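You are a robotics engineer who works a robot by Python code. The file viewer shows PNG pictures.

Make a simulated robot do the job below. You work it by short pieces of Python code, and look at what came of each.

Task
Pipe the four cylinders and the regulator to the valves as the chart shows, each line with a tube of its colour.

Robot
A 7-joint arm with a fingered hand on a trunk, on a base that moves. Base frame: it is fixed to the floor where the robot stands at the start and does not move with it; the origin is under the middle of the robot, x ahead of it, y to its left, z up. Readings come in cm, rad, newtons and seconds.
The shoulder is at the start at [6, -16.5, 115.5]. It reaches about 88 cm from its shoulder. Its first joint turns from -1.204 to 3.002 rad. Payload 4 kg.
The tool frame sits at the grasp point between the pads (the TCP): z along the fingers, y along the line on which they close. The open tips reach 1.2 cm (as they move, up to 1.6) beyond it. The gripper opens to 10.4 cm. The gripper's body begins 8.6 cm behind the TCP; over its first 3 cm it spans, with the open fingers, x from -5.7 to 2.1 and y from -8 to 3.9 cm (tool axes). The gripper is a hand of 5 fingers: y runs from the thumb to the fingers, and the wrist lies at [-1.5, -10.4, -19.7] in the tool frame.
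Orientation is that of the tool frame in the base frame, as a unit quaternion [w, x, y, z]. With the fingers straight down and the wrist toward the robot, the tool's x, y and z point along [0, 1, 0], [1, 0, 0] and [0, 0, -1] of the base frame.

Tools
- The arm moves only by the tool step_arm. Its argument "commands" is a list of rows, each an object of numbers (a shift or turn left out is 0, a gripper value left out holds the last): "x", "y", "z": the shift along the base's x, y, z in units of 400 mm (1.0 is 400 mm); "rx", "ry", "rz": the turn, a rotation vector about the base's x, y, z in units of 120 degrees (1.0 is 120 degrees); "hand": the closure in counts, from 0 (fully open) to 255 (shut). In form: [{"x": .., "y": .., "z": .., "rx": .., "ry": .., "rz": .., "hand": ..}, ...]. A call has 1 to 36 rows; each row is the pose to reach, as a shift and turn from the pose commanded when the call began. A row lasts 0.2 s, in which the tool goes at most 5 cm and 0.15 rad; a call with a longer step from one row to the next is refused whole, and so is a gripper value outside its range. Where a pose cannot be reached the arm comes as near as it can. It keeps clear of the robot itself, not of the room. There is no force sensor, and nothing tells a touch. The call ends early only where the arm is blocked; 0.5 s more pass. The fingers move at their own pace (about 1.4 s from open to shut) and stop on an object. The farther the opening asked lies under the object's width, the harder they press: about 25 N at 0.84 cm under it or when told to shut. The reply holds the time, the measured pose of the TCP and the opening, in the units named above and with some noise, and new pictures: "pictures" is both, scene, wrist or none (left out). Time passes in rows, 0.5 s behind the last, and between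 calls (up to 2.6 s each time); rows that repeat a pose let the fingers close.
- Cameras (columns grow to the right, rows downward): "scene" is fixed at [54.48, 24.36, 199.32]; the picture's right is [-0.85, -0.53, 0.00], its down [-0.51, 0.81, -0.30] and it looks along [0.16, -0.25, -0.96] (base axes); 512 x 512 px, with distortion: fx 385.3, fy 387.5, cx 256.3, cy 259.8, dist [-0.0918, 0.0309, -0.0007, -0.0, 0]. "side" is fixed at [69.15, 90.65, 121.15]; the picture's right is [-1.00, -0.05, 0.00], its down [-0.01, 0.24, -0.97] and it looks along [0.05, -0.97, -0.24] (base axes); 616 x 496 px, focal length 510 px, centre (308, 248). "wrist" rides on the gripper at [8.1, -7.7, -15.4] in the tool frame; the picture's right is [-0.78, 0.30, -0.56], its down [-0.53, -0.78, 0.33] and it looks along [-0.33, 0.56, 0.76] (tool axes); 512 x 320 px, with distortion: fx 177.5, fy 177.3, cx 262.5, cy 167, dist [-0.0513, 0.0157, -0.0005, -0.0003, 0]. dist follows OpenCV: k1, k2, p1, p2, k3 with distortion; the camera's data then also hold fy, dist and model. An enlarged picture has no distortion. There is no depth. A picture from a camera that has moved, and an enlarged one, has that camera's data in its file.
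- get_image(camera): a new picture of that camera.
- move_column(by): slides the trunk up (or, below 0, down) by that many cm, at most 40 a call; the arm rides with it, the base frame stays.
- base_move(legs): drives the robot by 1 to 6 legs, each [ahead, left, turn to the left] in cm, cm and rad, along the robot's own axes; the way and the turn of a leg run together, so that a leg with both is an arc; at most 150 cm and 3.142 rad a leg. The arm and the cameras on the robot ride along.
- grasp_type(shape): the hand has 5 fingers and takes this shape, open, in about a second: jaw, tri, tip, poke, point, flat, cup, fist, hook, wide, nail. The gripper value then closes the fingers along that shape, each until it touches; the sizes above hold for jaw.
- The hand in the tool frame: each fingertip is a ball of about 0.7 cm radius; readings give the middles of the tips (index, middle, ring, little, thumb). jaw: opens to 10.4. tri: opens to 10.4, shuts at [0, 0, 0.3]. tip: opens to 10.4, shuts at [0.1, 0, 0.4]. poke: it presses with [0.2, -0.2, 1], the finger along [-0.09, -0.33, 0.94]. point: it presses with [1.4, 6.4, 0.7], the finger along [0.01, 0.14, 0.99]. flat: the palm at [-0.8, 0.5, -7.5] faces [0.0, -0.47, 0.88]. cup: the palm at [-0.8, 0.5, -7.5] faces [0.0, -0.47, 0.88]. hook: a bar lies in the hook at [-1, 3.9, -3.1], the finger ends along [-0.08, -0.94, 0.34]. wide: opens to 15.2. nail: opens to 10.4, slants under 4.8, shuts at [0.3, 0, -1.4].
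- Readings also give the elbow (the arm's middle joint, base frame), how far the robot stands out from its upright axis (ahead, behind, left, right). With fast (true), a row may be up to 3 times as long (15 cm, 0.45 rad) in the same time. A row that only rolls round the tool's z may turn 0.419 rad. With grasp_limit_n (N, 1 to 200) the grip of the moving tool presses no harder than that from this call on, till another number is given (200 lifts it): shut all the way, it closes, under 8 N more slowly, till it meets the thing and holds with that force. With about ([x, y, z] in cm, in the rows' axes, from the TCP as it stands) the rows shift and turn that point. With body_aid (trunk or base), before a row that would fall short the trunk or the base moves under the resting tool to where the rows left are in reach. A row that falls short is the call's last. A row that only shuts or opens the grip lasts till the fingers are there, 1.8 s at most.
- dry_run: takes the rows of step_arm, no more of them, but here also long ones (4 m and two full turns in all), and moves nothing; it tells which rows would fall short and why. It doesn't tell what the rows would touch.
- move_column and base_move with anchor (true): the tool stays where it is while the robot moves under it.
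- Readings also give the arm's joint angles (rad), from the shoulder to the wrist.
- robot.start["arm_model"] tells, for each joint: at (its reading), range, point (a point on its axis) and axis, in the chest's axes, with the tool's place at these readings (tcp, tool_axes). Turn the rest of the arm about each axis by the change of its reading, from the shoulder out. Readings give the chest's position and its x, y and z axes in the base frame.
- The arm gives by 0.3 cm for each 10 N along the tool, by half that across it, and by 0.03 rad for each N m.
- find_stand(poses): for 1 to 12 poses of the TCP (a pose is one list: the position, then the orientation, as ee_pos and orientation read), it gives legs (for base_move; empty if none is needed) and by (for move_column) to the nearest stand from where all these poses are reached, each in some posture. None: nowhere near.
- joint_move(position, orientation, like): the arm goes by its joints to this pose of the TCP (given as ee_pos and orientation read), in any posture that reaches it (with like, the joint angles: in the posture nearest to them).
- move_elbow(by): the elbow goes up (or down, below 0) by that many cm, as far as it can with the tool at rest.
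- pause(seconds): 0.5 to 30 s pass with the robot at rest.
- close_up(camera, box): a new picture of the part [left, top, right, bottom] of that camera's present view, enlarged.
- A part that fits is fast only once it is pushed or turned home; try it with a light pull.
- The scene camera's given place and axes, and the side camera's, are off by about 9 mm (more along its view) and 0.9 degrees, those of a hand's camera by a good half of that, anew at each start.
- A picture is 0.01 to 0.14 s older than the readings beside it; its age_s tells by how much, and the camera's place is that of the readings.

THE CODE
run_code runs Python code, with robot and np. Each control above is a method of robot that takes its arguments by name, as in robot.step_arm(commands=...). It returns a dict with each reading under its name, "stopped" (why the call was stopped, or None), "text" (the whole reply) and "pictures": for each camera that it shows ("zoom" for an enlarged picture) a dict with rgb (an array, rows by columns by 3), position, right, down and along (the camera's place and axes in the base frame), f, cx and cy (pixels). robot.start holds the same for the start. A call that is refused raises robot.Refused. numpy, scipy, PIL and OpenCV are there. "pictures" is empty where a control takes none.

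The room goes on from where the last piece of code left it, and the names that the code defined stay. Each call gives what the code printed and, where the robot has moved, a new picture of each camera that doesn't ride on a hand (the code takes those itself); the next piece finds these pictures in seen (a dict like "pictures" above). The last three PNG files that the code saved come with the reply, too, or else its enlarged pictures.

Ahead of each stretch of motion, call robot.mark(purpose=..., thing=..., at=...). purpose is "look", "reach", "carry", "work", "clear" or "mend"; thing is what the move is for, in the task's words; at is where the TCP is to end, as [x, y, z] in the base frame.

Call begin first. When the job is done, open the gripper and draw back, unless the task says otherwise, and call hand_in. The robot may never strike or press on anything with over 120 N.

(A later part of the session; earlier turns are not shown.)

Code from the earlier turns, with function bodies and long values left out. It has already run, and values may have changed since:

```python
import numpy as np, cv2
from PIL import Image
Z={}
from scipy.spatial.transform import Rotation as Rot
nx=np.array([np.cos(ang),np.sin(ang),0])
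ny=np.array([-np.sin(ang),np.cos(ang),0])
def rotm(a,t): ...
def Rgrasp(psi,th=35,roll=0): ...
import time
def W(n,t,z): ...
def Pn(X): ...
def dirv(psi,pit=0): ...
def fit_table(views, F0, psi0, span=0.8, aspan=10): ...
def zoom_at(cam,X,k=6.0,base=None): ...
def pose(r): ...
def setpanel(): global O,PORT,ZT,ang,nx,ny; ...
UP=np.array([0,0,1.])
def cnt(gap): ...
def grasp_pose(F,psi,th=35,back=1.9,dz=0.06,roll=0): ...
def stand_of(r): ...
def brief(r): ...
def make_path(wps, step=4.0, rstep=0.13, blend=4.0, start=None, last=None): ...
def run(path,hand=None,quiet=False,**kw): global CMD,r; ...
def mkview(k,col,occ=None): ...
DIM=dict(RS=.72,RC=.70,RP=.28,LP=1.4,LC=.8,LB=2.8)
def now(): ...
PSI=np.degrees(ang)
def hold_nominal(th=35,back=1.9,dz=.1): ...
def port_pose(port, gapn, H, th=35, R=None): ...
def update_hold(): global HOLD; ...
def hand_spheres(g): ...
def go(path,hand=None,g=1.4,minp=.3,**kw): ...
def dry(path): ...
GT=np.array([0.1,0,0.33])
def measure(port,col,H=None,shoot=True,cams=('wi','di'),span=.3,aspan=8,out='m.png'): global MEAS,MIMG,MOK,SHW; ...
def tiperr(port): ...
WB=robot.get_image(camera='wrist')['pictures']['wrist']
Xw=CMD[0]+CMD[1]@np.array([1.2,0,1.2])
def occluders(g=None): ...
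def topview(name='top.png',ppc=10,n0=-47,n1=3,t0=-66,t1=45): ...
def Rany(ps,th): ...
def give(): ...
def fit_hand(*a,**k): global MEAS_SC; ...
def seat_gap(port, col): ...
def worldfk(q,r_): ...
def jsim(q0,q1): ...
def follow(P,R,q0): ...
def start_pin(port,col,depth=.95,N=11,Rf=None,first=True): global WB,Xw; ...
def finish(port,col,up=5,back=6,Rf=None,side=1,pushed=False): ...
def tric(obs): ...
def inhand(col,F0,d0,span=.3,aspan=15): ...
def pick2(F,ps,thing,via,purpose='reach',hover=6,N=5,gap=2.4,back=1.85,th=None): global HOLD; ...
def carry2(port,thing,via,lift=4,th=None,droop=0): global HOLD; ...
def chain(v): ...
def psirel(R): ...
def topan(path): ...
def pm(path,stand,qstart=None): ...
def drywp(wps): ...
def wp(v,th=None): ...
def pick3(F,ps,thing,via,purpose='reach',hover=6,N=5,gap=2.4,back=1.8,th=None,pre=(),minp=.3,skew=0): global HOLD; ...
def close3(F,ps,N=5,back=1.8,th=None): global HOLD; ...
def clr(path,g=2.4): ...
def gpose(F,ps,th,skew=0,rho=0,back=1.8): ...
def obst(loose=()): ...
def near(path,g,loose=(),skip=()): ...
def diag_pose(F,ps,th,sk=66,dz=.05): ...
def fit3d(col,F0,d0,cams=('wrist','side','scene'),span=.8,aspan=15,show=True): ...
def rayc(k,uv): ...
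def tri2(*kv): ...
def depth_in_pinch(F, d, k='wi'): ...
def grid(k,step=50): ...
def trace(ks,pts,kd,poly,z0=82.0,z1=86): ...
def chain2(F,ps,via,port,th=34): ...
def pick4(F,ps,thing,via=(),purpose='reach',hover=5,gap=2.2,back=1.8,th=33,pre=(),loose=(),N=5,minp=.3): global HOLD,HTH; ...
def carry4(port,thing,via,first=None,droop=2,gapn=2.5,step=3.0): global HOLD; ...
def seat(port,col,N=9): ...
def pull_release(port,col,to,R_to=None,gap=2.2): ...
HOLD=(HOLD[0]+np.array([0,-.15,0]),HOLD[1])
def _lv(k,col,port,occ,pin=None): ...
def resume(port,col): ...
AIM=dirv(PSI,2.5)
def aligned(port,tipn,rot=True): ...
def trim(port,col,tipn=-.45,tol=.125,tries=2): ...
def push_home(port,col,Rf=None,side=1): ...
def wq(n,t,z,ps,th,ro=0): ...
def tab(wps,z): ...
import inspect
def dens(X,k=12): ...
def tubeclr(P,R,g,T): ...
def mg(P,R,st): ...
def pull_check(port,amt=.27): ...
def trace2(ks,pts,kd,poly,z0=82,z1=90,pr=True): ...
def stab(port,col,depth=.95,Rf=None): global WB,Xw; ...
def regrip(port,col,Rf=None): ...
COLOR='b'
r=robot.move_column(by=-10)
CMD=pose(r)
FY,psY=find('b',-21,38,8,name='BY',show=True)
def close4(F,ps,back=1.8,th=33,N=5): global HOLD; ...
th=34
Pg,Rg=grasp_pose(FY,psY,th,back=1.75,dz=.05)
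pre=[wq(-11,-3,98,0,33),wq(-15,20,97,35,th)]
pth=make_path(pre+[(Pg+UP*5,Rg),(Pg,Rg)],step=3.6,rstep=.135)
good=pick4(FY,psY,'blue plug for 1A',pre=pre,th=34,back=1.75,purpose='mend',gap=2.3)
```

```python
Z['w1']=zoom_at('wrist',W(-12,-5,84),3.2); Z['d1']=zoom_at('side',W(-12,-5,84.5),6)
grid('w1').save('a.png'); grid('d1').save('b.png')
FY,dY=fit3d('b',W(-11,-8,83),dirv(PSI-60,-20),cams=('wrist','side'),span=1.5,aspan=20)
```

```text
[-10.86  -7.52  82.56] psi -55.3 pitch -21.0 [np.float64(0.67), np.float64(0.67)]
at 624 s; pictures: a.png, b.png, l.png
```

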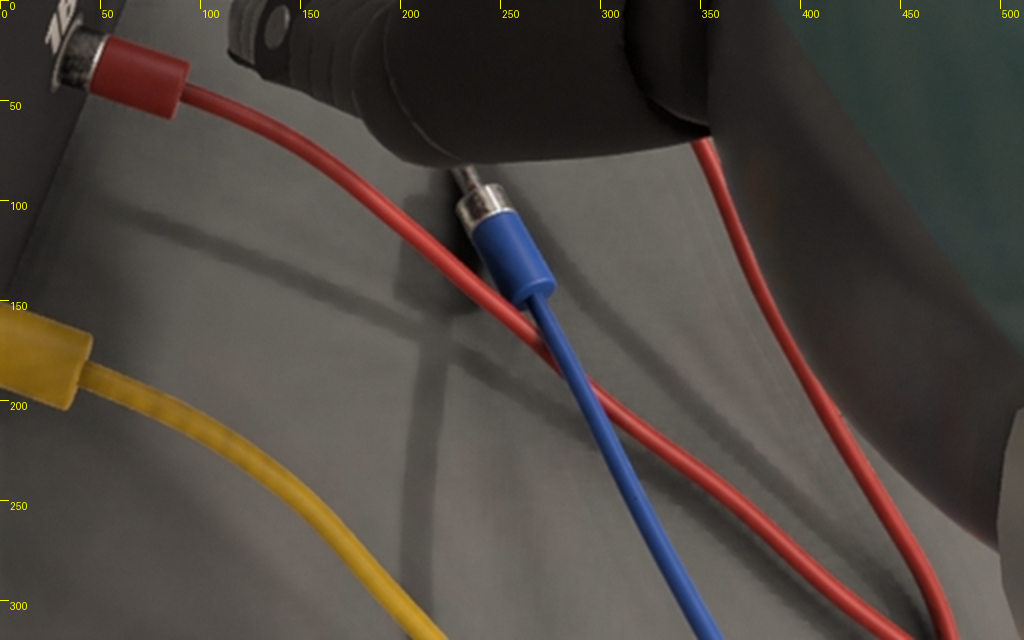

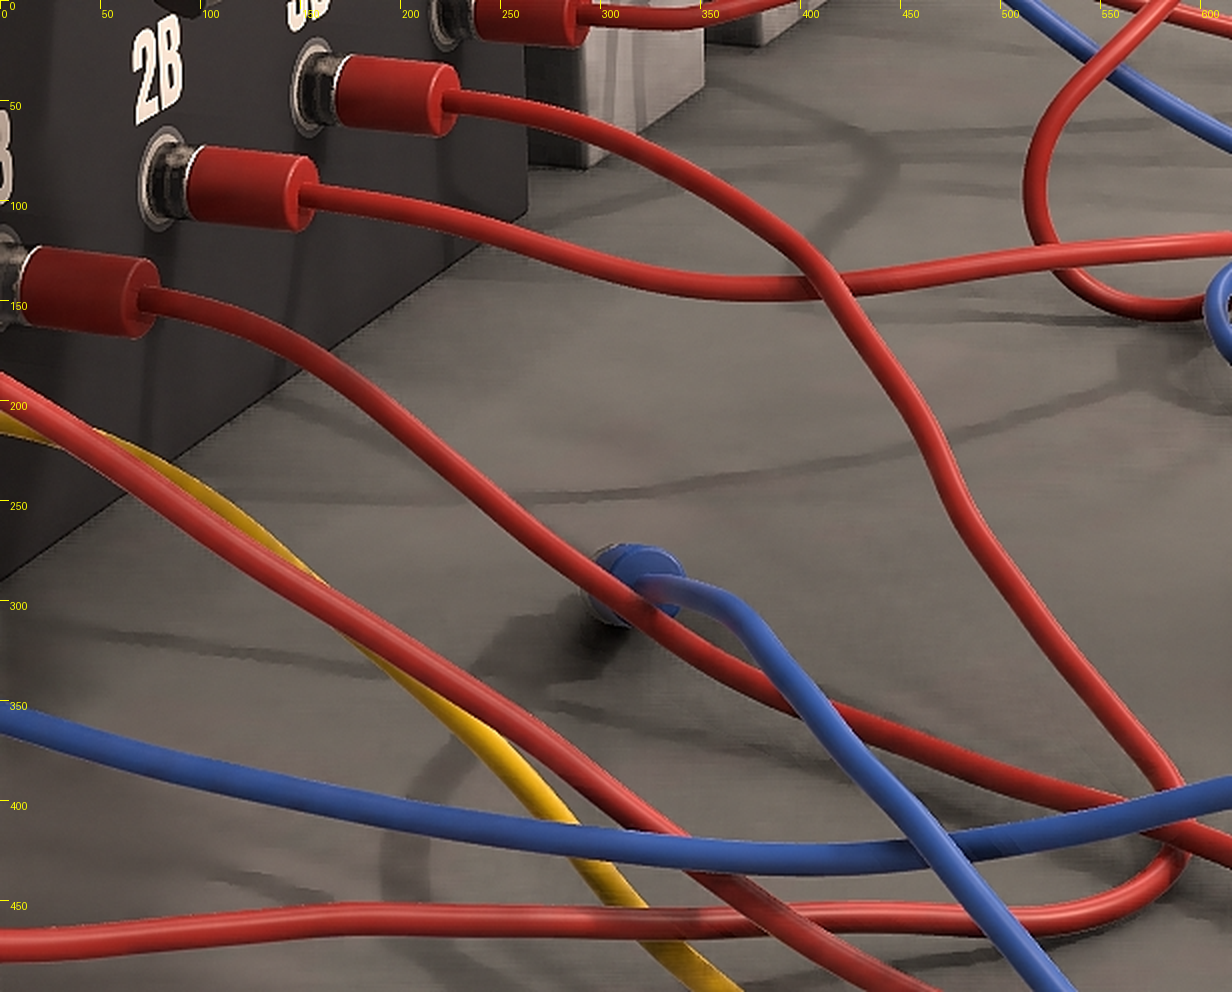

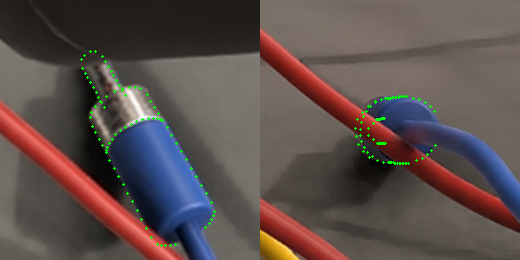

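```python
print('1B'); X1=trace2('w1',[(92,46),(120,56),(150,73),(180,96),(210,121),(240,146),(268,170),(310,205),(350,234),(400,278)],'d1',[(75,149),(110,156),(150,174),(190,204),(230,239),(270,271),(310,299),(360,335),(430,364),(500,388),(570,406)],82,89)
print('3B'); X3=trace2('w1',[(353,75),(368,118),(390,165),(420,208),(450,262)],'d1',[(370,103),(405,130),(435,175),(465,217),(480,255),(520,308),(560,360),(590,402)],82,89)
print('Y'); XYl=trace2('w1',[(270,152),(290,190),(310,232),(335,280),(352,313)],'d1',[(325,294),(345,295),(368,303),(390,333),(420,372),(460,412),(490,450),(525,492)],82,89)
def dens_hand(g):
    S=hand_spheres(g); out=list(S)
    for a,b in ((0,1),(1,2),(4,5),(5,6),(6,7),(2,3)):
        for s in (.33,.66): out.append((tuple(np.array(S[a][0])*(1-s)+np.array(S[b][0])*s),S[a][1]*(1-s)+S[b][1]*s))
    return np.array([c for c,_ in out]),np.array([x for _,x in out])
def tclr(P,R,g,T):
    C,rr=dens_hand(g); X=P+C@R.T; Td=dens(T); D=np.linalg.norm(X[:,None]-Td[None],axis=2); i=(D.min(1)-rr).argmin(); j=D[i].argmin()
    return round(float(D[i,j]-rr[i]-.22),2),int(i),(R.T@(Td[j]-P)).round(1).tolist()
for th in (12,20,28):
    R=Rgrasp(PSI-55.3,th); P=FY-1.75*dY-R@GT; print(th,Pn(P).round(2),'1B',tclr(P,R,2.1,X1),'3B',tclr(P,R,2.1,X3),clr([(P,R)],2.1),tab([(P,R)],114))
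```

```text
1B
(92, 46) [-2.78 -6.19 87.4 ] 1.2
(120, 56) [-4.14 -6.2  87.28] 0.3
(150, 73) [-5.69 -6.03 86.88] 0.3
(180, 96) [-7.37 -5.71 86.06] 0.4
(210, 121) [-9.15 -5.36 84.96] 0.3
(240, 146) [-10.96  -4.92  84.1 ] 0.0
(268, 170) [-12.63  -4.44  83.46] 0.1
(310, 205) [-15.09  -3.7   82.7 ] 0.7
(350, 234) [-17.21  -3.1   82.46] 0.2
(400, 278) [-19.63  -2.02  82.5 ] 0.3
3B
(353, 75) [-15.8   -9.82  85.1 ] 2.8
(368, 118) [-16.8   -8.02  84.8 ] 0.1
(390, 165) [-17.75  -6.04  85.18] 0.2
(420, 208) [-18.    -4.12  87.3 ] 1.1
(450, 262) [-18.75  -2.4   88.02] 3.5
Y
(270, 152) [-12.57  -5.24  83.58] 0.1
(290, 190) [-13.55  -3.74  84.24] 0.1
(310, 232) [-14.41  -2.23  84.9 ] 0.2
(335, 280) [-15.39  -0.74  85.5 ] 0.0
(352, 313) [-16.01   0.18  85.84] 0.2
12 [-11.89  -6.04  83.49] 1B (-0.38, 23, [0.2, -1.7, -0.8]) 3B (0.53, 9, [-3.7, 4.3, -3.9]) clear: panel [0.1, 18.0, 0.0] bench [1.6, 1.0, 0.0] [0.28]
20 [-11.91  -6.01  83.46] 1B (-0.34, 23, [0.3, -1.7, -0.8]) 3B (0.46, 9, [-3.0, 4.3, -4.1]) clear: panel [1.5, 18.0, 0.0] bench [1.6, 1.0, 0.0] [0.29]
28 [-11.93  -5.98  83.43] 1B (-0.29, 23, [0.3, -1.6, -0.8]) 3B (0.68, 9, [-2.3, 4.4, -4.3]) clear: panel [3.0, 18.0, 0.0] bench [1.6, 1.0, 0.0] [0.29]
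at 624 s; pictures: none, as the robot has not moved
```

```python
psY=PSI-55.3; R=Rgrasp(psY,21); Pg=FY-1.75*dY-R@GT; d=dirv(psY); l=np.cross(UP,d)
robot.mark(purpose='mend',thing='blue plug for 1A, slipped',at=Pg.round(1).tolist())
wps=[wq(-10.5,-7.5,92,-25,27),(Pg+d*1.7-l*.3+UP*4.2,R),(Pg+d*1.7-l*.15+UP*.5,R)]
path=make_path(wps,step=3,rstep=.135,blend=2)+[(Pg+d*.9+UP*.1,R),(Pg,R)]
for P_,R_ in path[-7:]: print(Pn(P_).round(1),tclr(P_,R_,2.1,X1),tclr(P_,R_,2.1,X3[:3])[:2])
go(path,cnt(2.1),2.1,minp=.2); time.sleep(.2)
F2,d2=fit3d('b',FY,dY,cams=('wrist','side'),span=.8,aspan=12)
w=zoom_at('wrist',CMD[0],3.5)['rgb']; Image.fromarray(w).resize((1024,640),Image.LANCZOS).save('b.png')
Image.fromarray(zoom_at('side',CMD[0]+UP*1.5,7)['rgb']).save('a.png')
```

```text
[-10.9  -7.5  89.5] (3.01, 4, [-0.3, -3.6, 3.7]) (4.77, 0)
[-11.   -7.6  88.3] (2.08, 4, [-0.6, -3.6, 2.6]) (3.68, 20)
[-11.1  -7.5  86.4] (0.72, 23, [-0.5, -3.3, 0.9]) (2.13, 1)
[-11.1  -7.5  84.8] (-0.47, 24, [-0.1, -3.2, -0.6]) (1.36, 1)
[-11.1  -7.5  84. ] (-0.93, 5, [0.2, -3.1, -1.3]) (1.1, 21)
[-11.4  -6.7  83.6] (-0.69, 24, [0.2, -2.3, -1.2]) (1.02, 22)
[-11.9  -6.   83.5] (-0.33, 23, [0.3, -1.7, -0.8]) (0.92, 8)
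clear: panel [0.8, 18.0, 10.0] bench [1.6, 1.0, 12.0]
t 626.8 TCP(n,t,z) [-12.07  -6.13  83.53] gap 2.04 q [1.543, 0.546, -1.957, 1.056, -1.77, 1.838, 0.016] elb [-36.  -5. 113.] H 114.01 stopped None | err [-0.18 -0.08  0.07] [0.12 0.22 0.21]
[-10.68  -7.39  82.65] psi -56.8 pitch -8.4 [np.float64(0.551), np.float64(0.538)]
at 627 s; pictures: scene, side, l.png, b.png, a.png
```

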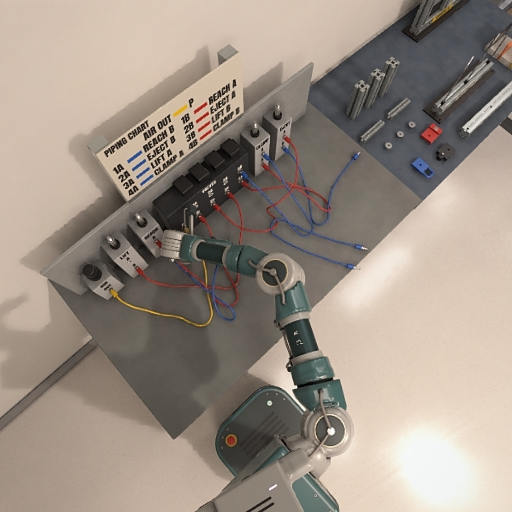

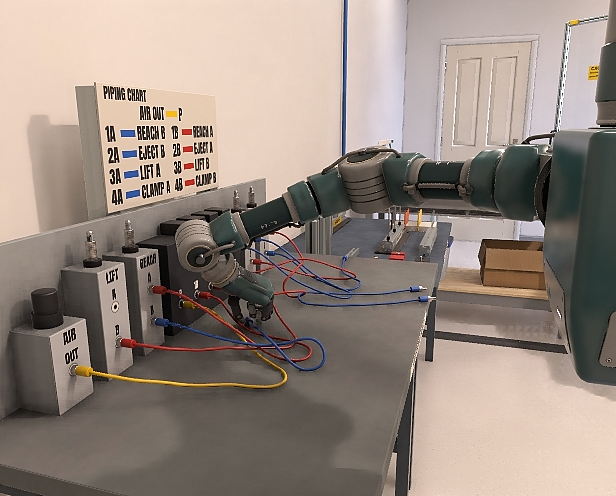

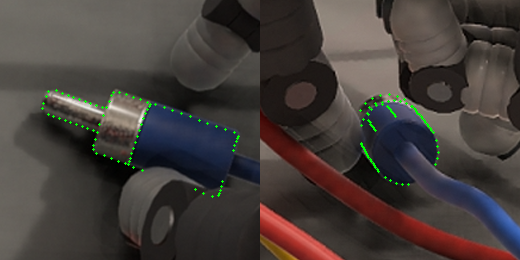

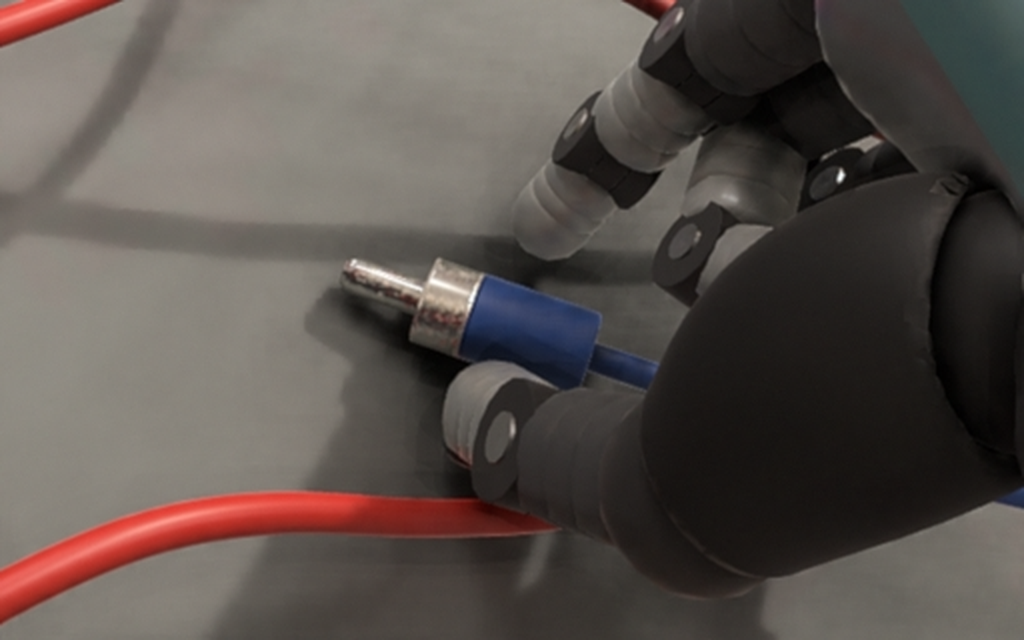

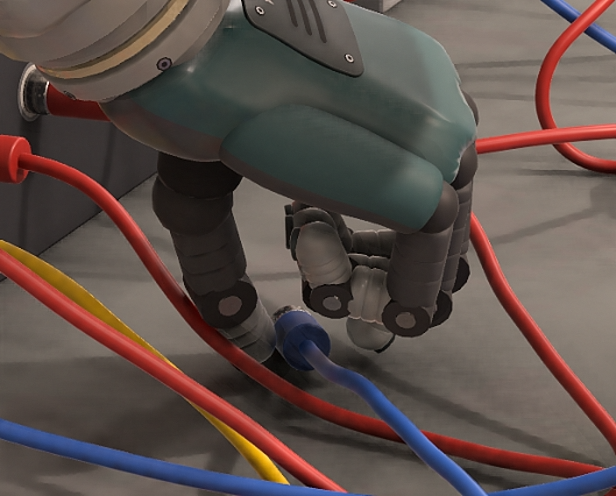

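```python
R=Rgrasp(PSI-56.5,28); Pg=F2-1.7*d2-R@GT-UP*.05
run([(Pg,R),(Pg,R)],[None,255],grasp_limit_n=5,quiet=True); t=r['fingertips']; print('closed',t[0],t[4],'z err %.2f'%(pose(r)[0][2]-CMD[0][2]))
HTH=36; HOLD=hold_nominal(36,1.65,.12); HOLD=(HOLD[0]+np.array([0,-.15,0]),HOLD[1])
if 2.2<t[0][1]-t[4][1]<2.85:
    carry4('1A','blue plug to 1A',first=[(CMD[0]+UP*3.5+dirv(PSI-56)*1.2,CMD[1])],via=[(-9.5,-7.5,91.5,-28)],droop=5,step=3.0)
    ok=seat('1A','b'); print(ok)
```

```text
closed [0.11, 1.07, 0.36] [0.13, -1.33, 0.28] z err 0.12
near: {'Ptube': (1.1, 6, 0), '1Btube': (0.3, 4, 2), 'REACHAtube': (1.3, 17, 0)}
clear: panel [2.3, 18.0, 1.0] bench [2.3, 1.0, 0.0]
t 631.4 TCP(n,t,z) [-4.4  -6.36 93.92] gap 0.7 q [1.85, 0.796, -2.108, 1.515, -2.185, 1.381, -0.534] elb [-42. -12. 120.] H 113.97 stopped None | err [-0.05 -0.19  0.03] [-0.01  0.24  0.15]
tips [0.11, 1.07, 0.36] [-0.02, -1.34, 0.42]
1A tip [-1.06 -0.24  0.43] yaw -1.6 pitch 7.0 | pinch back 1.70 up 0.00 | match [0.81, 0.87] [-0.1   0.02 -0.02] fit [0.514 0.513 0.513]
1A tip [-0.76 -0.03  0.16] yaw -1.2 pitch 7.5 | pinch back 1.65 up -0.00 | match [0.65, 0.88] [-0.03 -0.03  0.01] fit [0.529 0.529 0.452]
1A tip [-0.53  0.05  0.2 ] yaw -0.1 pitch 14.1 | pinch back 1.66 up 0.28 | match [0.62, 0.86] [-0.22  0.07 -0.04] fit [0.531 0.48  0.458]
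1A tip [-0.43  0.52 -0.26] yaw 2.6 pitch 1.1 | pinch back 1.81 up 0.58 | match [0.5, 0.86] [-0.22  0.07 -0.04] fit [0.151 0.15  0.132]
False
at 642 s; pictures: scene, side, m.png, a.png
```

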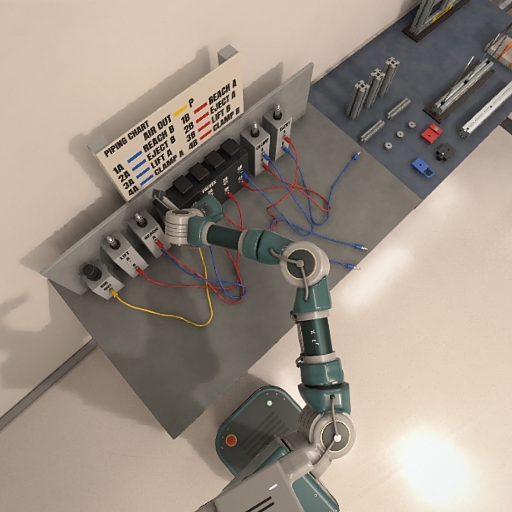

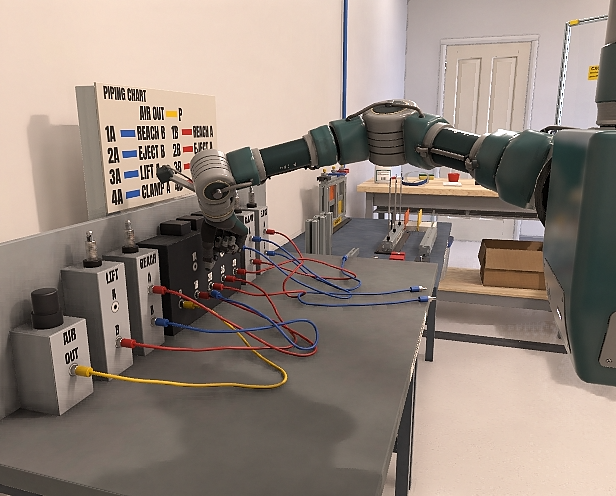

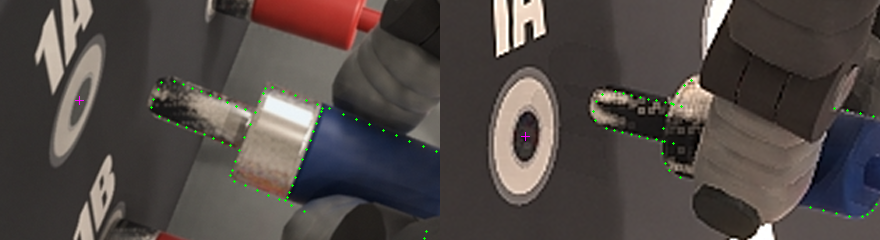

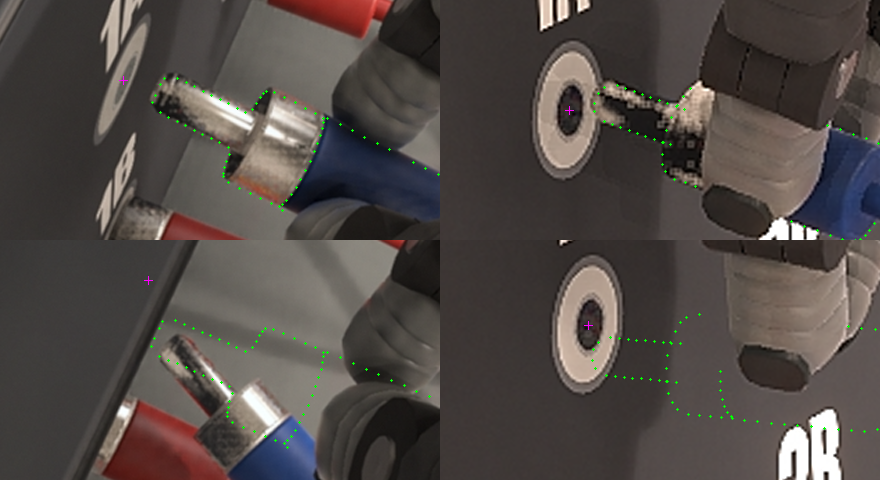

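```python
brief(r); topview()
Z['d1']=zoom_at('side',W(-15,0,87),3.2); grid('d1').save('a.png')
Z['w1']=zoom_at('wrist',W(-10,-3,85),1.2); grid('w1').save('b.png')
```

```text
t 641.3 TCP(n,t,z) [-3.64 -6.03 94.25] gap 0.47 q [1.838, 0.668, -2.073, 1.253, -1.946, 1.468, -0.892] elb [-39.  -9. 120.] H 113.97 stopped None | err [0.04 0.07 0.02] [-0.03  0.19  0.08]
at 642 s; pictures: top.png, a.png, b.png
```

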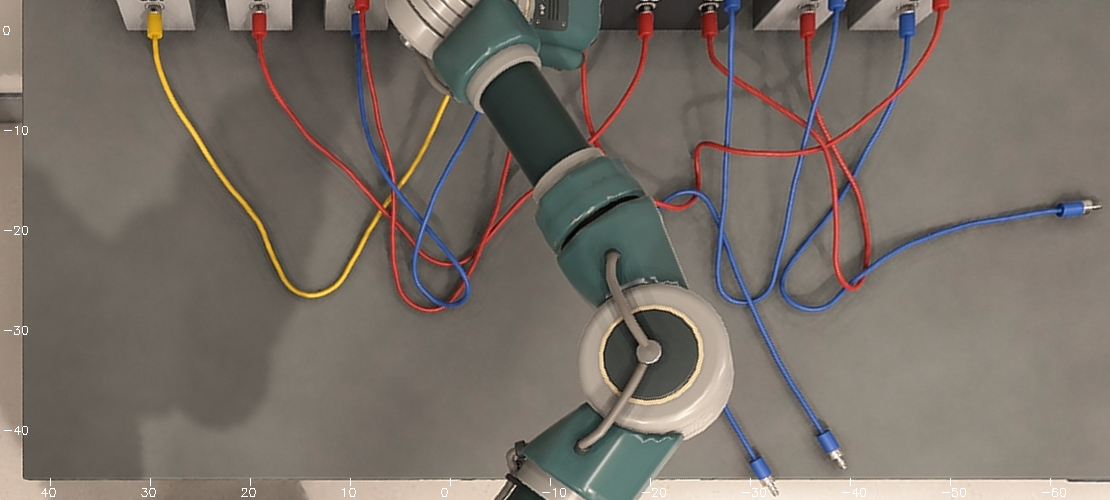

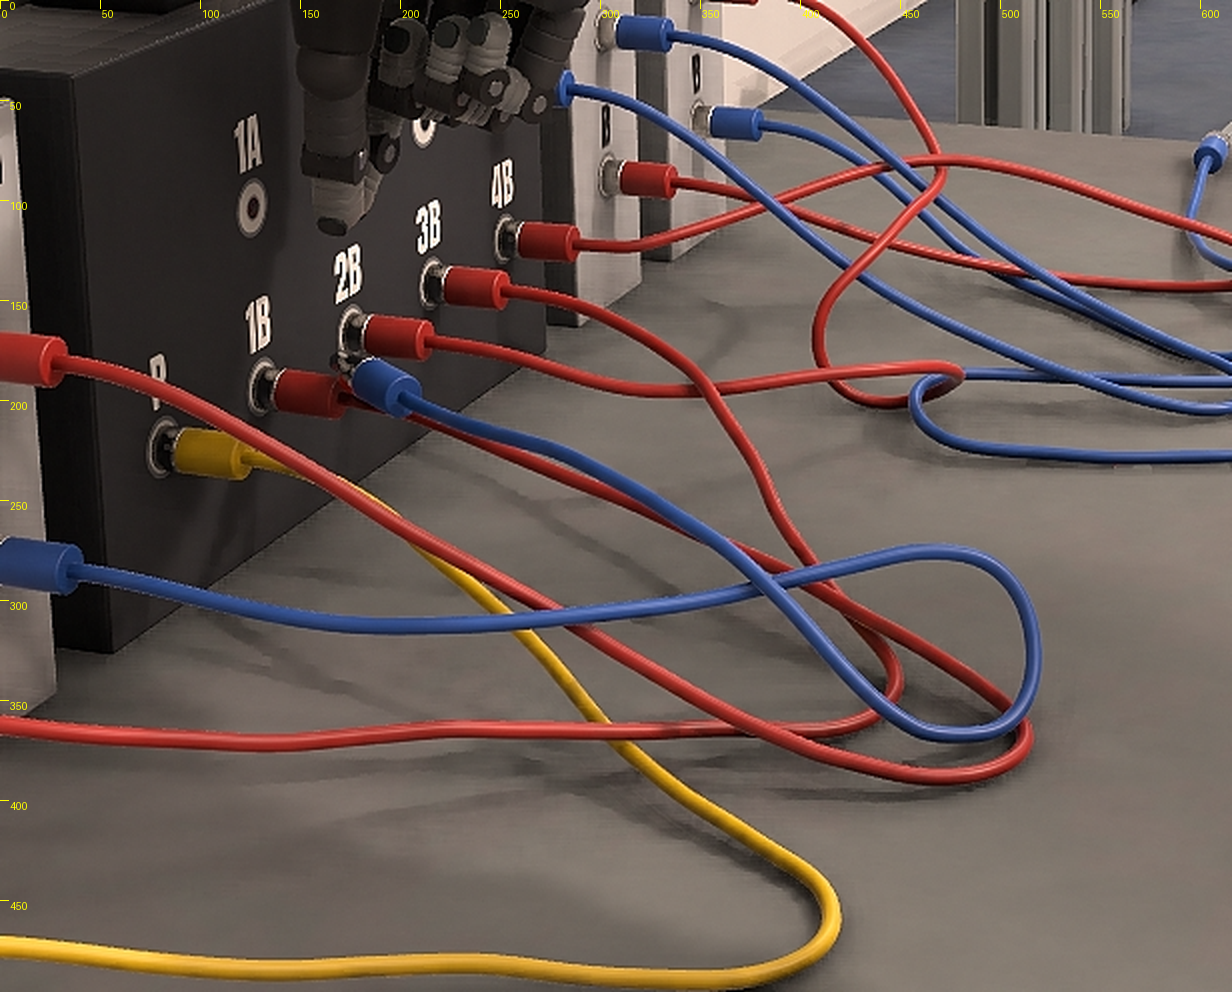

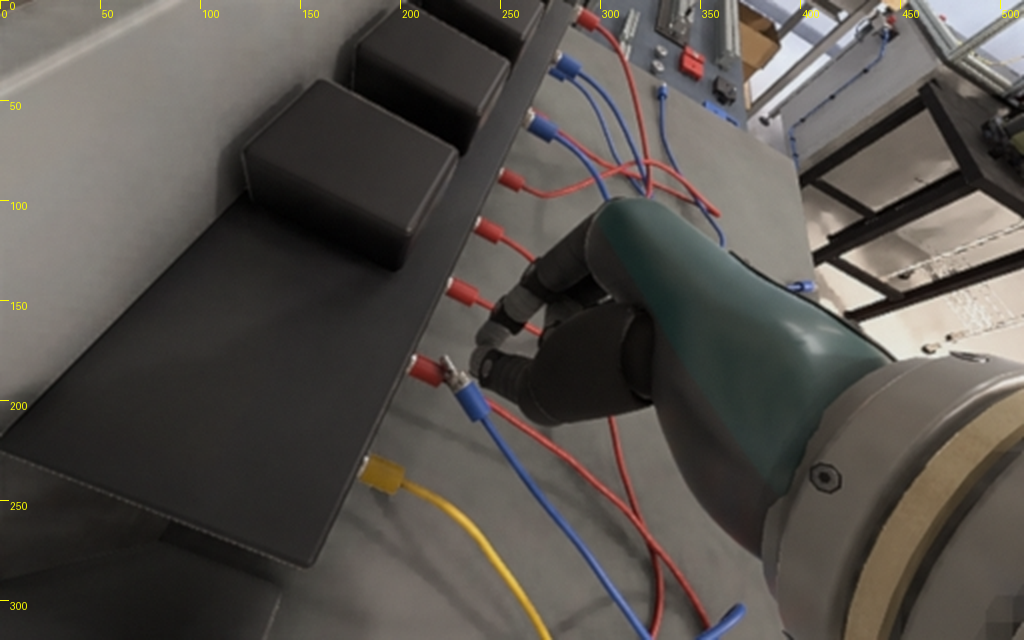

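```python
Z['w1']=zoom_at('wrist',W(-5,-4,88),4); Z['d1']=zoom_at('side',W(-5,-4,88),9)
grid('w1').save('a.png'); grid('d1').save('b.png')
FY,dY=fit3d('b',W(-3.7,-5.2,88.5),dirv(PSI-35,18),cams=('wrist','side'),span=1.2,aspan=18)
```

```text
[-4.05 -5.81 88.21] psi -42.8 pitch -6.4 [np.float64(0.52), np.float64(0.514)]
at 642 s; pictures: a.png, b.png, l.png
```

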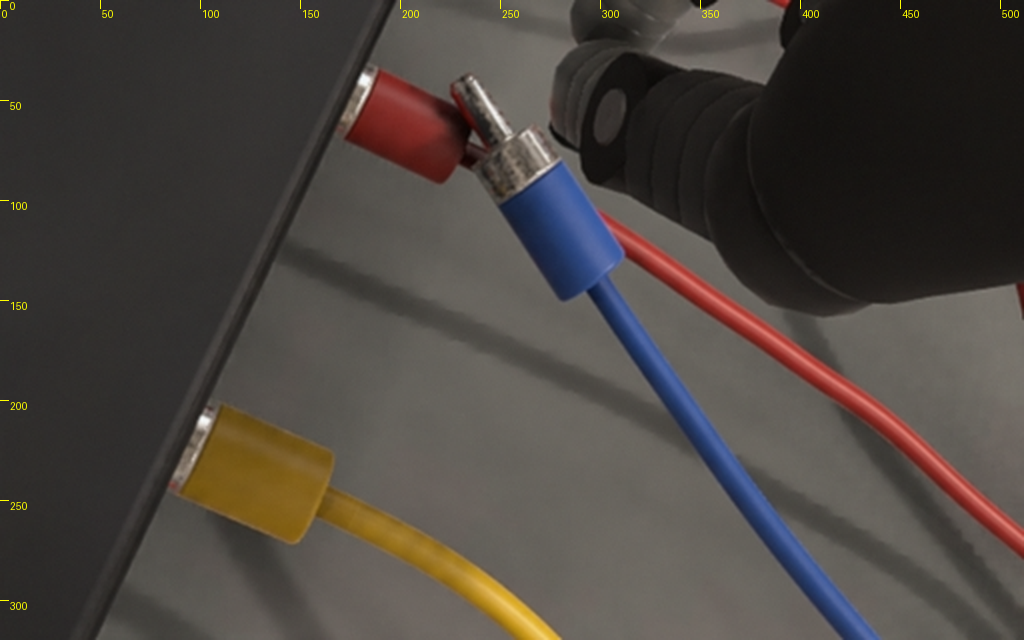

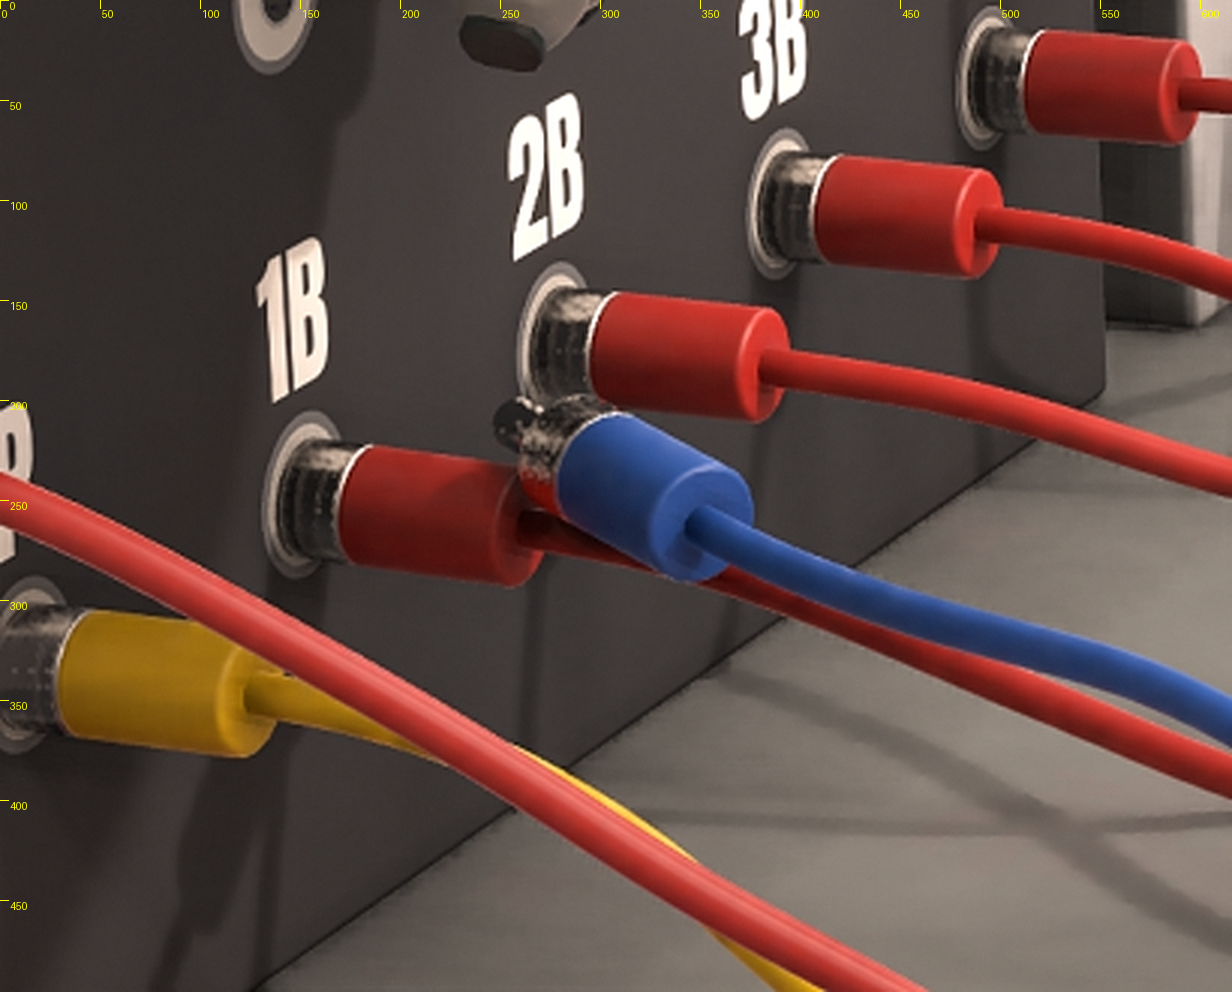

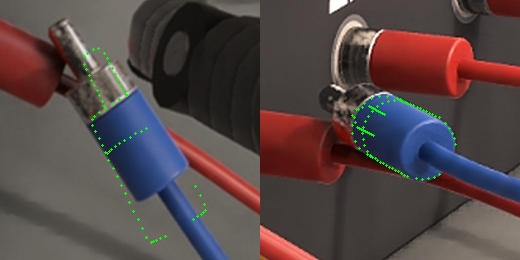

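```python
Xt,e1=tri2(('w1',(232,38)),('d1',(256,210))); Xr,e2=tri2(('w1',(297,138)),('d1',(350,261))); d0=(Xt-Xr)/np.linalg.norm(Xt-Xr); print(Pn(Xt).round(2),Pn(Xr).round(2),e1,e2,np.linalg.norm(Xt-Xr))
FY,dY=fit3d('b',Xr+d0*2.8,d0,cams=('wrist','side'),span=.2,aspan=4)
print('1B'); X1=trace2('w1',[(236,77),(310,115),(350,141),(400,177),(440,207),(480,247)],'d1',[(262,263),(310,274),(370,293),(440,321),(510,349),(580,375),(614,388)],84,89)
print('Y'); XYl=trace2('w1',[(300,143),(330,187),(360,228),(400,281),(425,313)],'d1',[(352,262),(400,284),(460,304),(520,320),(570,336),(614,362)],84,91)
psY=np.degrees(np.arctan2(dY[1],dY[0])); pit=np.degrees(np.arcsin(dY[2]))
for rel in (30,36):
    R=Rgrasp(psY,rel+pit); P=FY-1.8*dY-R@GT; print(rel,Pn(P).round(2),'1B',tclr(P,R,2.1,X1),'Y',tclr(P,R,2.1,XYl),clr([(P,R)],2.1),tab([(P,R)],114)); near([(P,R)],2.1)
```

```text
[-2.13 -6.98 88.31] [-5.63 -4.77 88.13] [0.03, 0.03] [0.04, 0.04] 4.145584232172155
[-3.24 -6.18 88.27] psi -28.9 pitch 2.9 [np.float64(0.653), np.float64(0.653)]
1B
(236, 77) [-2.91 -6.05 87.38] 0.6
(310, 115) [-6.18 -6.17 86.7 ] 0.5
(350, 141) [-8.17 -6.09 86.16] 0.5
(400, 177) [-10.76  -5.81  85.62] 0.3
(440, 207) [-12.42  -5.24  86.14] 31.6
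(480, 247) [-13.71  -4.19  87.26] 74.5
Y
(300, 143) [-5.75 -4.62 88.16] 2.6
(330, 187) [-7.21 -3.67 88.24] 0.6
(360, 228) [-8.58 -2.84 88.34] 0.4
(400, 281) [-10.32  -1.81  88.5 ] 0.4
(425, 313) [-11.34  -1.21  88.62] 0.6
30 [-5.05 -5.18 88.41] 1B (0.57, 0, [-0.6, 1.0, 1.4]) Y (0.68, 13, [-4.9, -0.4, -3.2]) clear: panel [0.3, 18.0, 0.0] bench [6.5, 1.0, 0.0] [0.38]
near: {'1Btube': (0.2, 0, 0)}
36 [-5.07 -5.17 88.38] 1B (0.57, 0, [-0.7, 1.0, 1.3]) Y (0.12, 13, [-4.6, -0.4, -3.9]) clear: panel [1.9, 18.0, 0.0] bench [6.2, 10.0, 0.0] [0.38]
near: {'1Btube': (0.2, 0, 0)}
at 642 s; pictures: l.png
```

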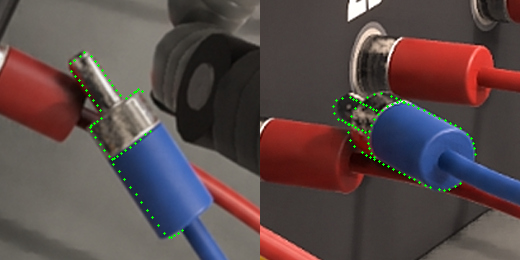

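```python
psY=PSI-30; dY=dirv(psY,2.9); R=Rgrasp(psY,38); Pg=FY-1.75*dY-R@GT-UP*.03
robot.mark(purpose='mend',thing='blue plug for 1A, slipped',at=Pg.round(1).tolist())
path=make_path([(W(-7.5,-4.6,94),Rgrasp(PSI-16,28)),(Pg+UP*2.6-dirv(psY)*.8,R),(Pg+UP*.5,R)],step=2.8,rstep=.135,blend=2)+[(Pg,R)]
print([clr([p],2.1)[13:18] for p in path]); near(path,2.1); print(min(tclr(P_,R_,2.1,XYl)[:2] for P_,R_ in path))
go(path,cnt(2.1),2.1,minp=-9); time.sleep(.2)
F2,d2=fit3d('b',FY,dY,cams=('wrist','side'),span=.25,aspan=5)
C=CMD[0]+CMD[1]@GT; print('pinch - axis',(Pn(C)-Pn(F2-1.75*d2)).round(2))
Image.fromarray(zoom_at('side',CMD[0]+UP*1,9)['rgb']).save('a.png')
```

```text
['[-1.7', '[-0.2', '[1.5,', '[2.5,', '[2.6,', '[2.2,', '[1.7,', '[1.5,', '[1.5,']
near: {'1Btube': (0.1, 0, 8), '1B': (1.5, 4, 8)}
(0.09, 13)
clear: panel [-1.7, 18.0, 0.0] bench [6.2, 10.0, 8.0]
t 644.7 TCP(n,t,z) [-5.04 -5.34 88.57] gap 1.82 q [1.676, 0.548, -2.114, 1.269, -2.087, 1.632, -0.03] elb [-36.  -5. 116.] H 114.21 stopped None | err [-0.08 -0.16  0.22] [-0.04  0.29  0.37]
[-3.27 -6.3  88.25] psi -31.2 pitch 2.9 [np.float64(0.521), np.float64(0.521)]
pinch - axis [ 0.01  0.09 -0.01]
at 645 s; pictures: scene, side, l.png, a.png
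```

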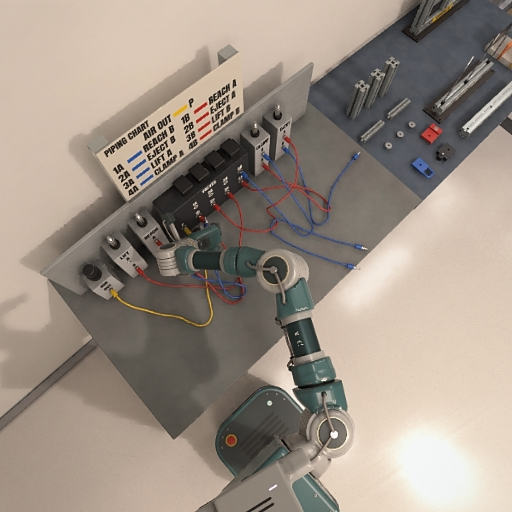

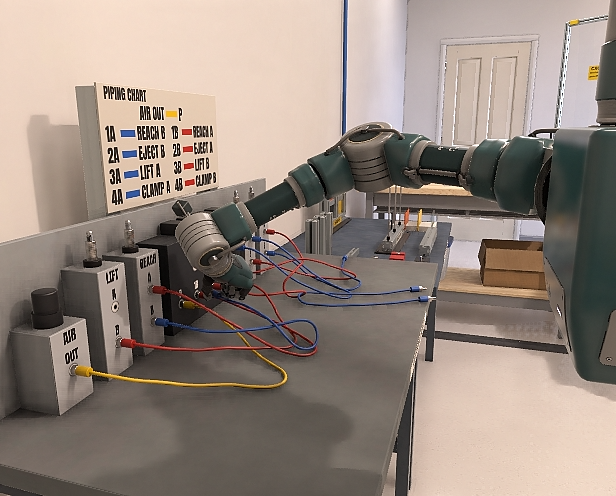

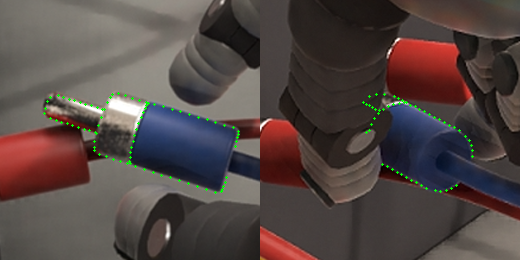

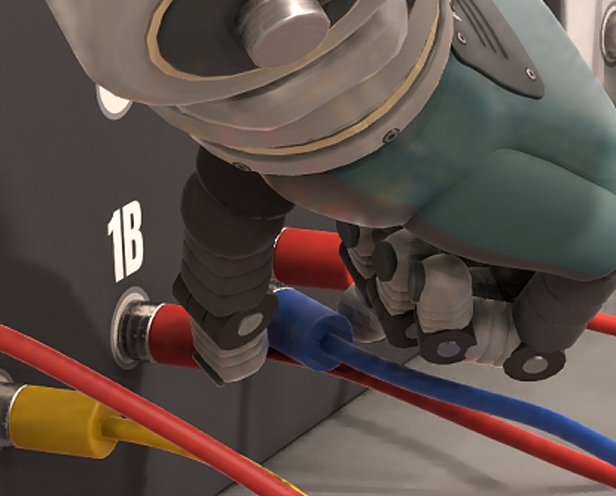

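```python
def rot_to(d,aim,maxdeg):
    rv=Rot.align_vectors([aim],[d])[0].as_rotvec(); a=np.linalg.norm(rv); return Rot.from_rotvec(rv*min(1,np.radians(maxdeg)/max(a,1e-9))).as_matrix()
def tip_to(port,tipn,Q=np.eye(3),off=0):
    F,d=MEAS; tip=F+DIM['LP']*d; return PORT[port]+nx*tipn+off+Q@(CMD[0]-tip),Q@CMD[1]
def stab2(port,col,depth=1.05):
    global Xw,WB
    e=tiperr(port); d=MEAS[1]; off=(ny*e[1]+UP*e[2])*.5; g=give(); Q=rot_to(d,AIM,11); Qh=Rot.from_rotvec(Rot.from_matrix(Q).as_rotvec()/2).as_matrix()
    A=tip_to(port,.2,off=off); B=tip_to(port,.6,Qh,off+ny*(g@ny)*.3); C=tip_to(port,depth,Q,off+ny*(g@ny)*.6+UP*g[2]*.3)
    run([A,B,C,C],255,quiet=True); time.sleep(.1)
    WB=robot.get_image(camera='wrist')['pictures']['wrist']; Xw=CMD[0]+CMD[1]@np.array([1.2,0,1.2])
    d=Q@d; F0=PORT[port]-d*(DIM['LP']-.35)
    measure(port,col,(CMD[1].T@(F0-CMD[0]),CMD[1].T@d),span=.45,aspan=10,out='m.png'); t=r['fingertips']; print('in pinch',t[0],t[4],r['t'])
    e=tiperr(port); return MEAS_SC>.2 and e[0]>.3 and np.hypot(e[1],e[2])<.25
def seat2(port,col,N=9):
    ims=[]; measure(port,col,span=.4,aspan=10,out=None); ims.append(MIMG); ok=False
    if MOK:
        robot.mark(purpose='work',thing='start the plug in '+port,at=(PORT[port]-nx*3).round(1).tolist())
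        update_hold(); e=tiperr(port); Q=rot_to(MEAS[1],AIM,6.5); c=(ny*np.clip(e[1],-.08,.08)+UP*np.clip(e[2],-.08,.08))
        T1=tip_to(port,-.85,Q,c); T=tip_to(port,-.5,Q,c)
        run([T1,T,T],quiet=True,grasp_limit_n=N); time.sleep(.1)
        measure(port,col,out=None,span=.25,aspan=6); update_hold(); ims.append(MIMG); print(r['t'])
        for i in range(2):
            e=tiperr(port)
            if not MOK or np.hypot(e[1],e[2])<.17: break
            run([tip_to(port,-.42,off=ny*np.clip(e[1]*.3,-.06,.06)+UP*np.clip(e[2]*.3,-.06,.06))],quiet=True); measure(port,col,out=None,span=.2,aspan=4); update_hold(); ims.append(MIMG); print(r['t'])
        e=tiperr(port)
        if MOK and np.hypot(e[1],e[2])<.24:
            ok=stab2(port,col); ims.append(MIMG)
            if ok: ok=regrip(port,col); ims.append(MIMG)
            else: print('pin not surely in: still holding')
    Image.fromarray(np.vstack(ims[-3:])).save('a.png'); return ok
Pg=CMD[0]-UP*.08-ny*.04; R=CMD[1]
run([(Pg,R)],255,grasp_limit_n=5,quiet=True); t=r['fingertips']; print('closed',t[0],t[4],'z err %.2f'%(pose(r)[0][2]-CMD[0][2]))
HTH=35; HOLD=hold_nominal(35,1.72,.05); HOLD=(HOLD[0]+np.array([0,-.15,0]),HOLD[1])
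Qd=rotm([0,1,0],np.radians(5)); HOLD=(GT+Qd@(HOLD[0]-GT),Qd@HOLD[1]); Pp,Rp=port_pose('1A',2.4,HOLD,30)
robot.mark(purpose='carry',thing='blue plug to 1A',at=Pp.round(1).tolist())
path=make_path([(CMD[0]+UP*2.5-nx*.1,Rgrasp(PSI-22,35)),(Pp-nx*.5,Rp)],step=2.2,rstep=.125,blend=2)+[(Pp,Rp)]
go(path); time.sleep(.2); t=r['fingertips']; print('tips',t[0],t[4])
if t[0][1]-t[4][1]>1.9: ok=seat2('1A','b'); print(ok)
```

```text
closed [0.09, 1.14, 0.44] [0.06, -1.32, 0.3] z err 0.16
clear: panel [1.6, 18.0, 0.0] bench [7.0, 10.0, 0.0]
t 647.9 TCP(n,t,z) [-4.34 -6.21 93.85] gap 0.83 q [1.857, 0.78, -2.128, 1.499, -2.159, 1.374, -0.545] elb [-41. -12. 120.] H 114.21 stopped None | err [ 0.02 -0.06  0.03] [0.1  0.54 0.32]
tips [0.24, 1.14, 0.45] [0.06, -1.32, 0.3]
1A tip [-1.04 -0.42  0.07] yaw -3.9 pitch 2.2 | pinch back 1.63 up -0.06 | match [0.78, 0.87] [-0.07  0.01 -0.01] fit [0.551 0.551 0.551]
1A tip [-0.56  0.15  0.16] yaw 2.8 pitch 3.4 | pinch back 1.69 up -0.20 | match [0.75, 0.88] [-0.1   0.02 -0.02] fit [0.532 0.462 0.462]
650.3
1A tip [-0.49  0.08  0.08] yaw 3.3 pitch 3.9 | pinch back 1.68 up -0.23 | match [0.72, 0.88] [-0.06  0.02 -0.02] fit [0.525 0.525 0.464]
650.8
1A tip [ 0.69 -0.06 -0.17] yaw -1.1 pitch -0.6 | pinch back 1.53 up 0.03 | match [0.83, 0.61] [-0.07  0.14 -0.07] fit [0.248 0.248 0.248]
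in pinch [0.13, 1.14, 0.5] [-0.05, -1.25, 0.25] 652.0
1A tip [0.74 0.07 0.05] yaw -0.5 pitch 3.6 | pinch back 2.13 up -0.05 | match [0.65, 0.6] [-0.1   0.05 -0.06] fit [0.424 0.417 0.417]
True
at 655 s; pictures: scene, side, m.png, a.png
```

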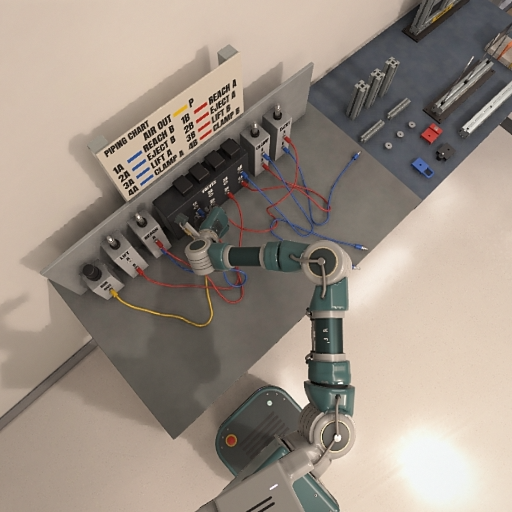

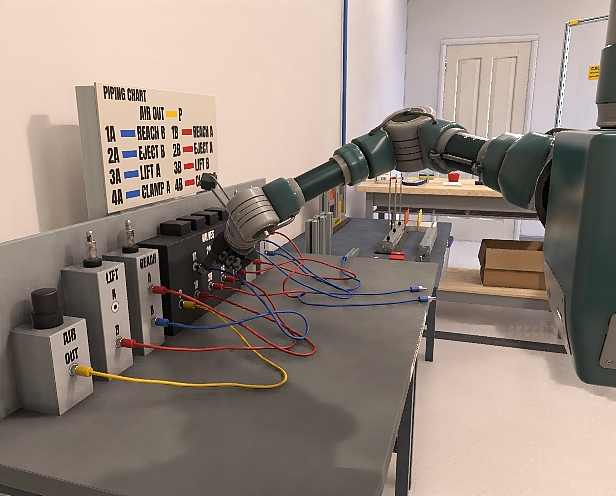

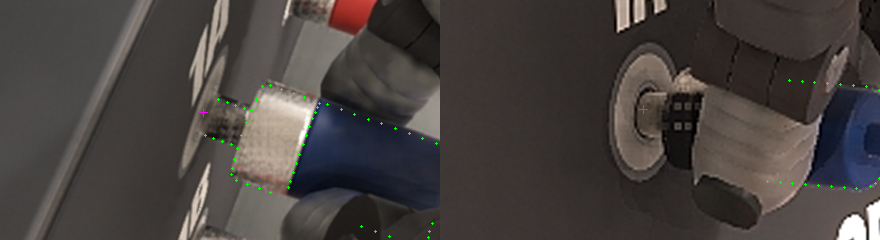

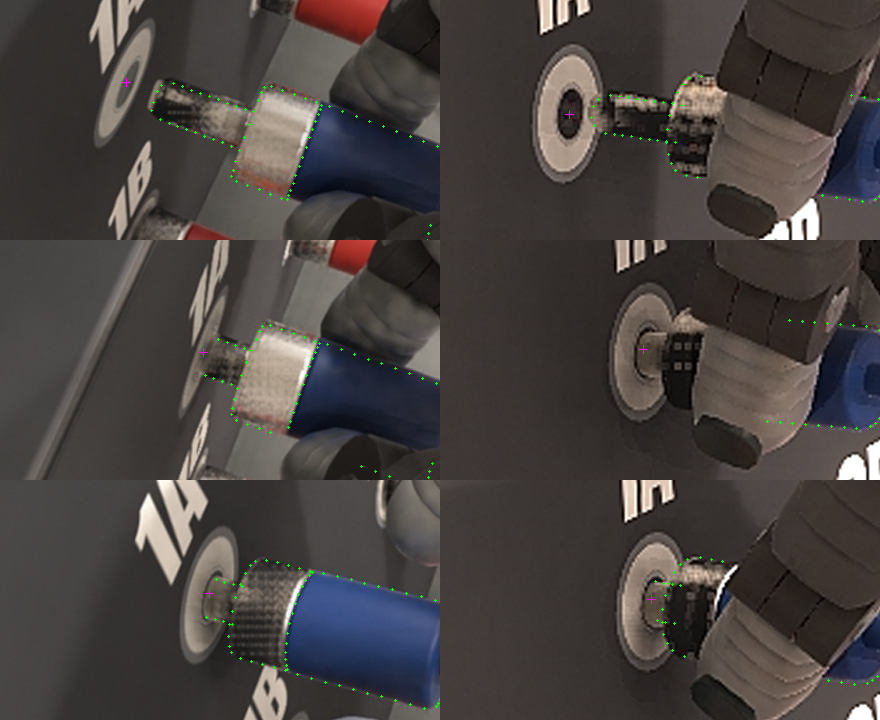

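```python
src=inspect.getsource(push_home).replace("ny*max((g@ny)*1.4+.2,.17)","ny*min(max((g@ny)*1.4+.2,.17),.66)").replace("nx*(rem+.15)","nx*(rem+.25)"); PUSH_SRC=src; exec(src)
im=push_home('1A','b'); seat_gap('1A','b'); Image.fromarray(im).save('a.png'); print('hand',(Pn(now()[0]+CMD[1]@GT)-Pn(PORT['1A'])).round(2))
```

```text
lead [0.77 0.66 0.26] [0.15, 1.23, 0.42] [-0.21, -0.93, 0.22] err [-0.47 -0.67 -0.22]
1A stand-off -0.01 (edge 0.44)
hand [-1.51  0.04  0.05]
at 658 s; pictures: scene, side, a.png
```

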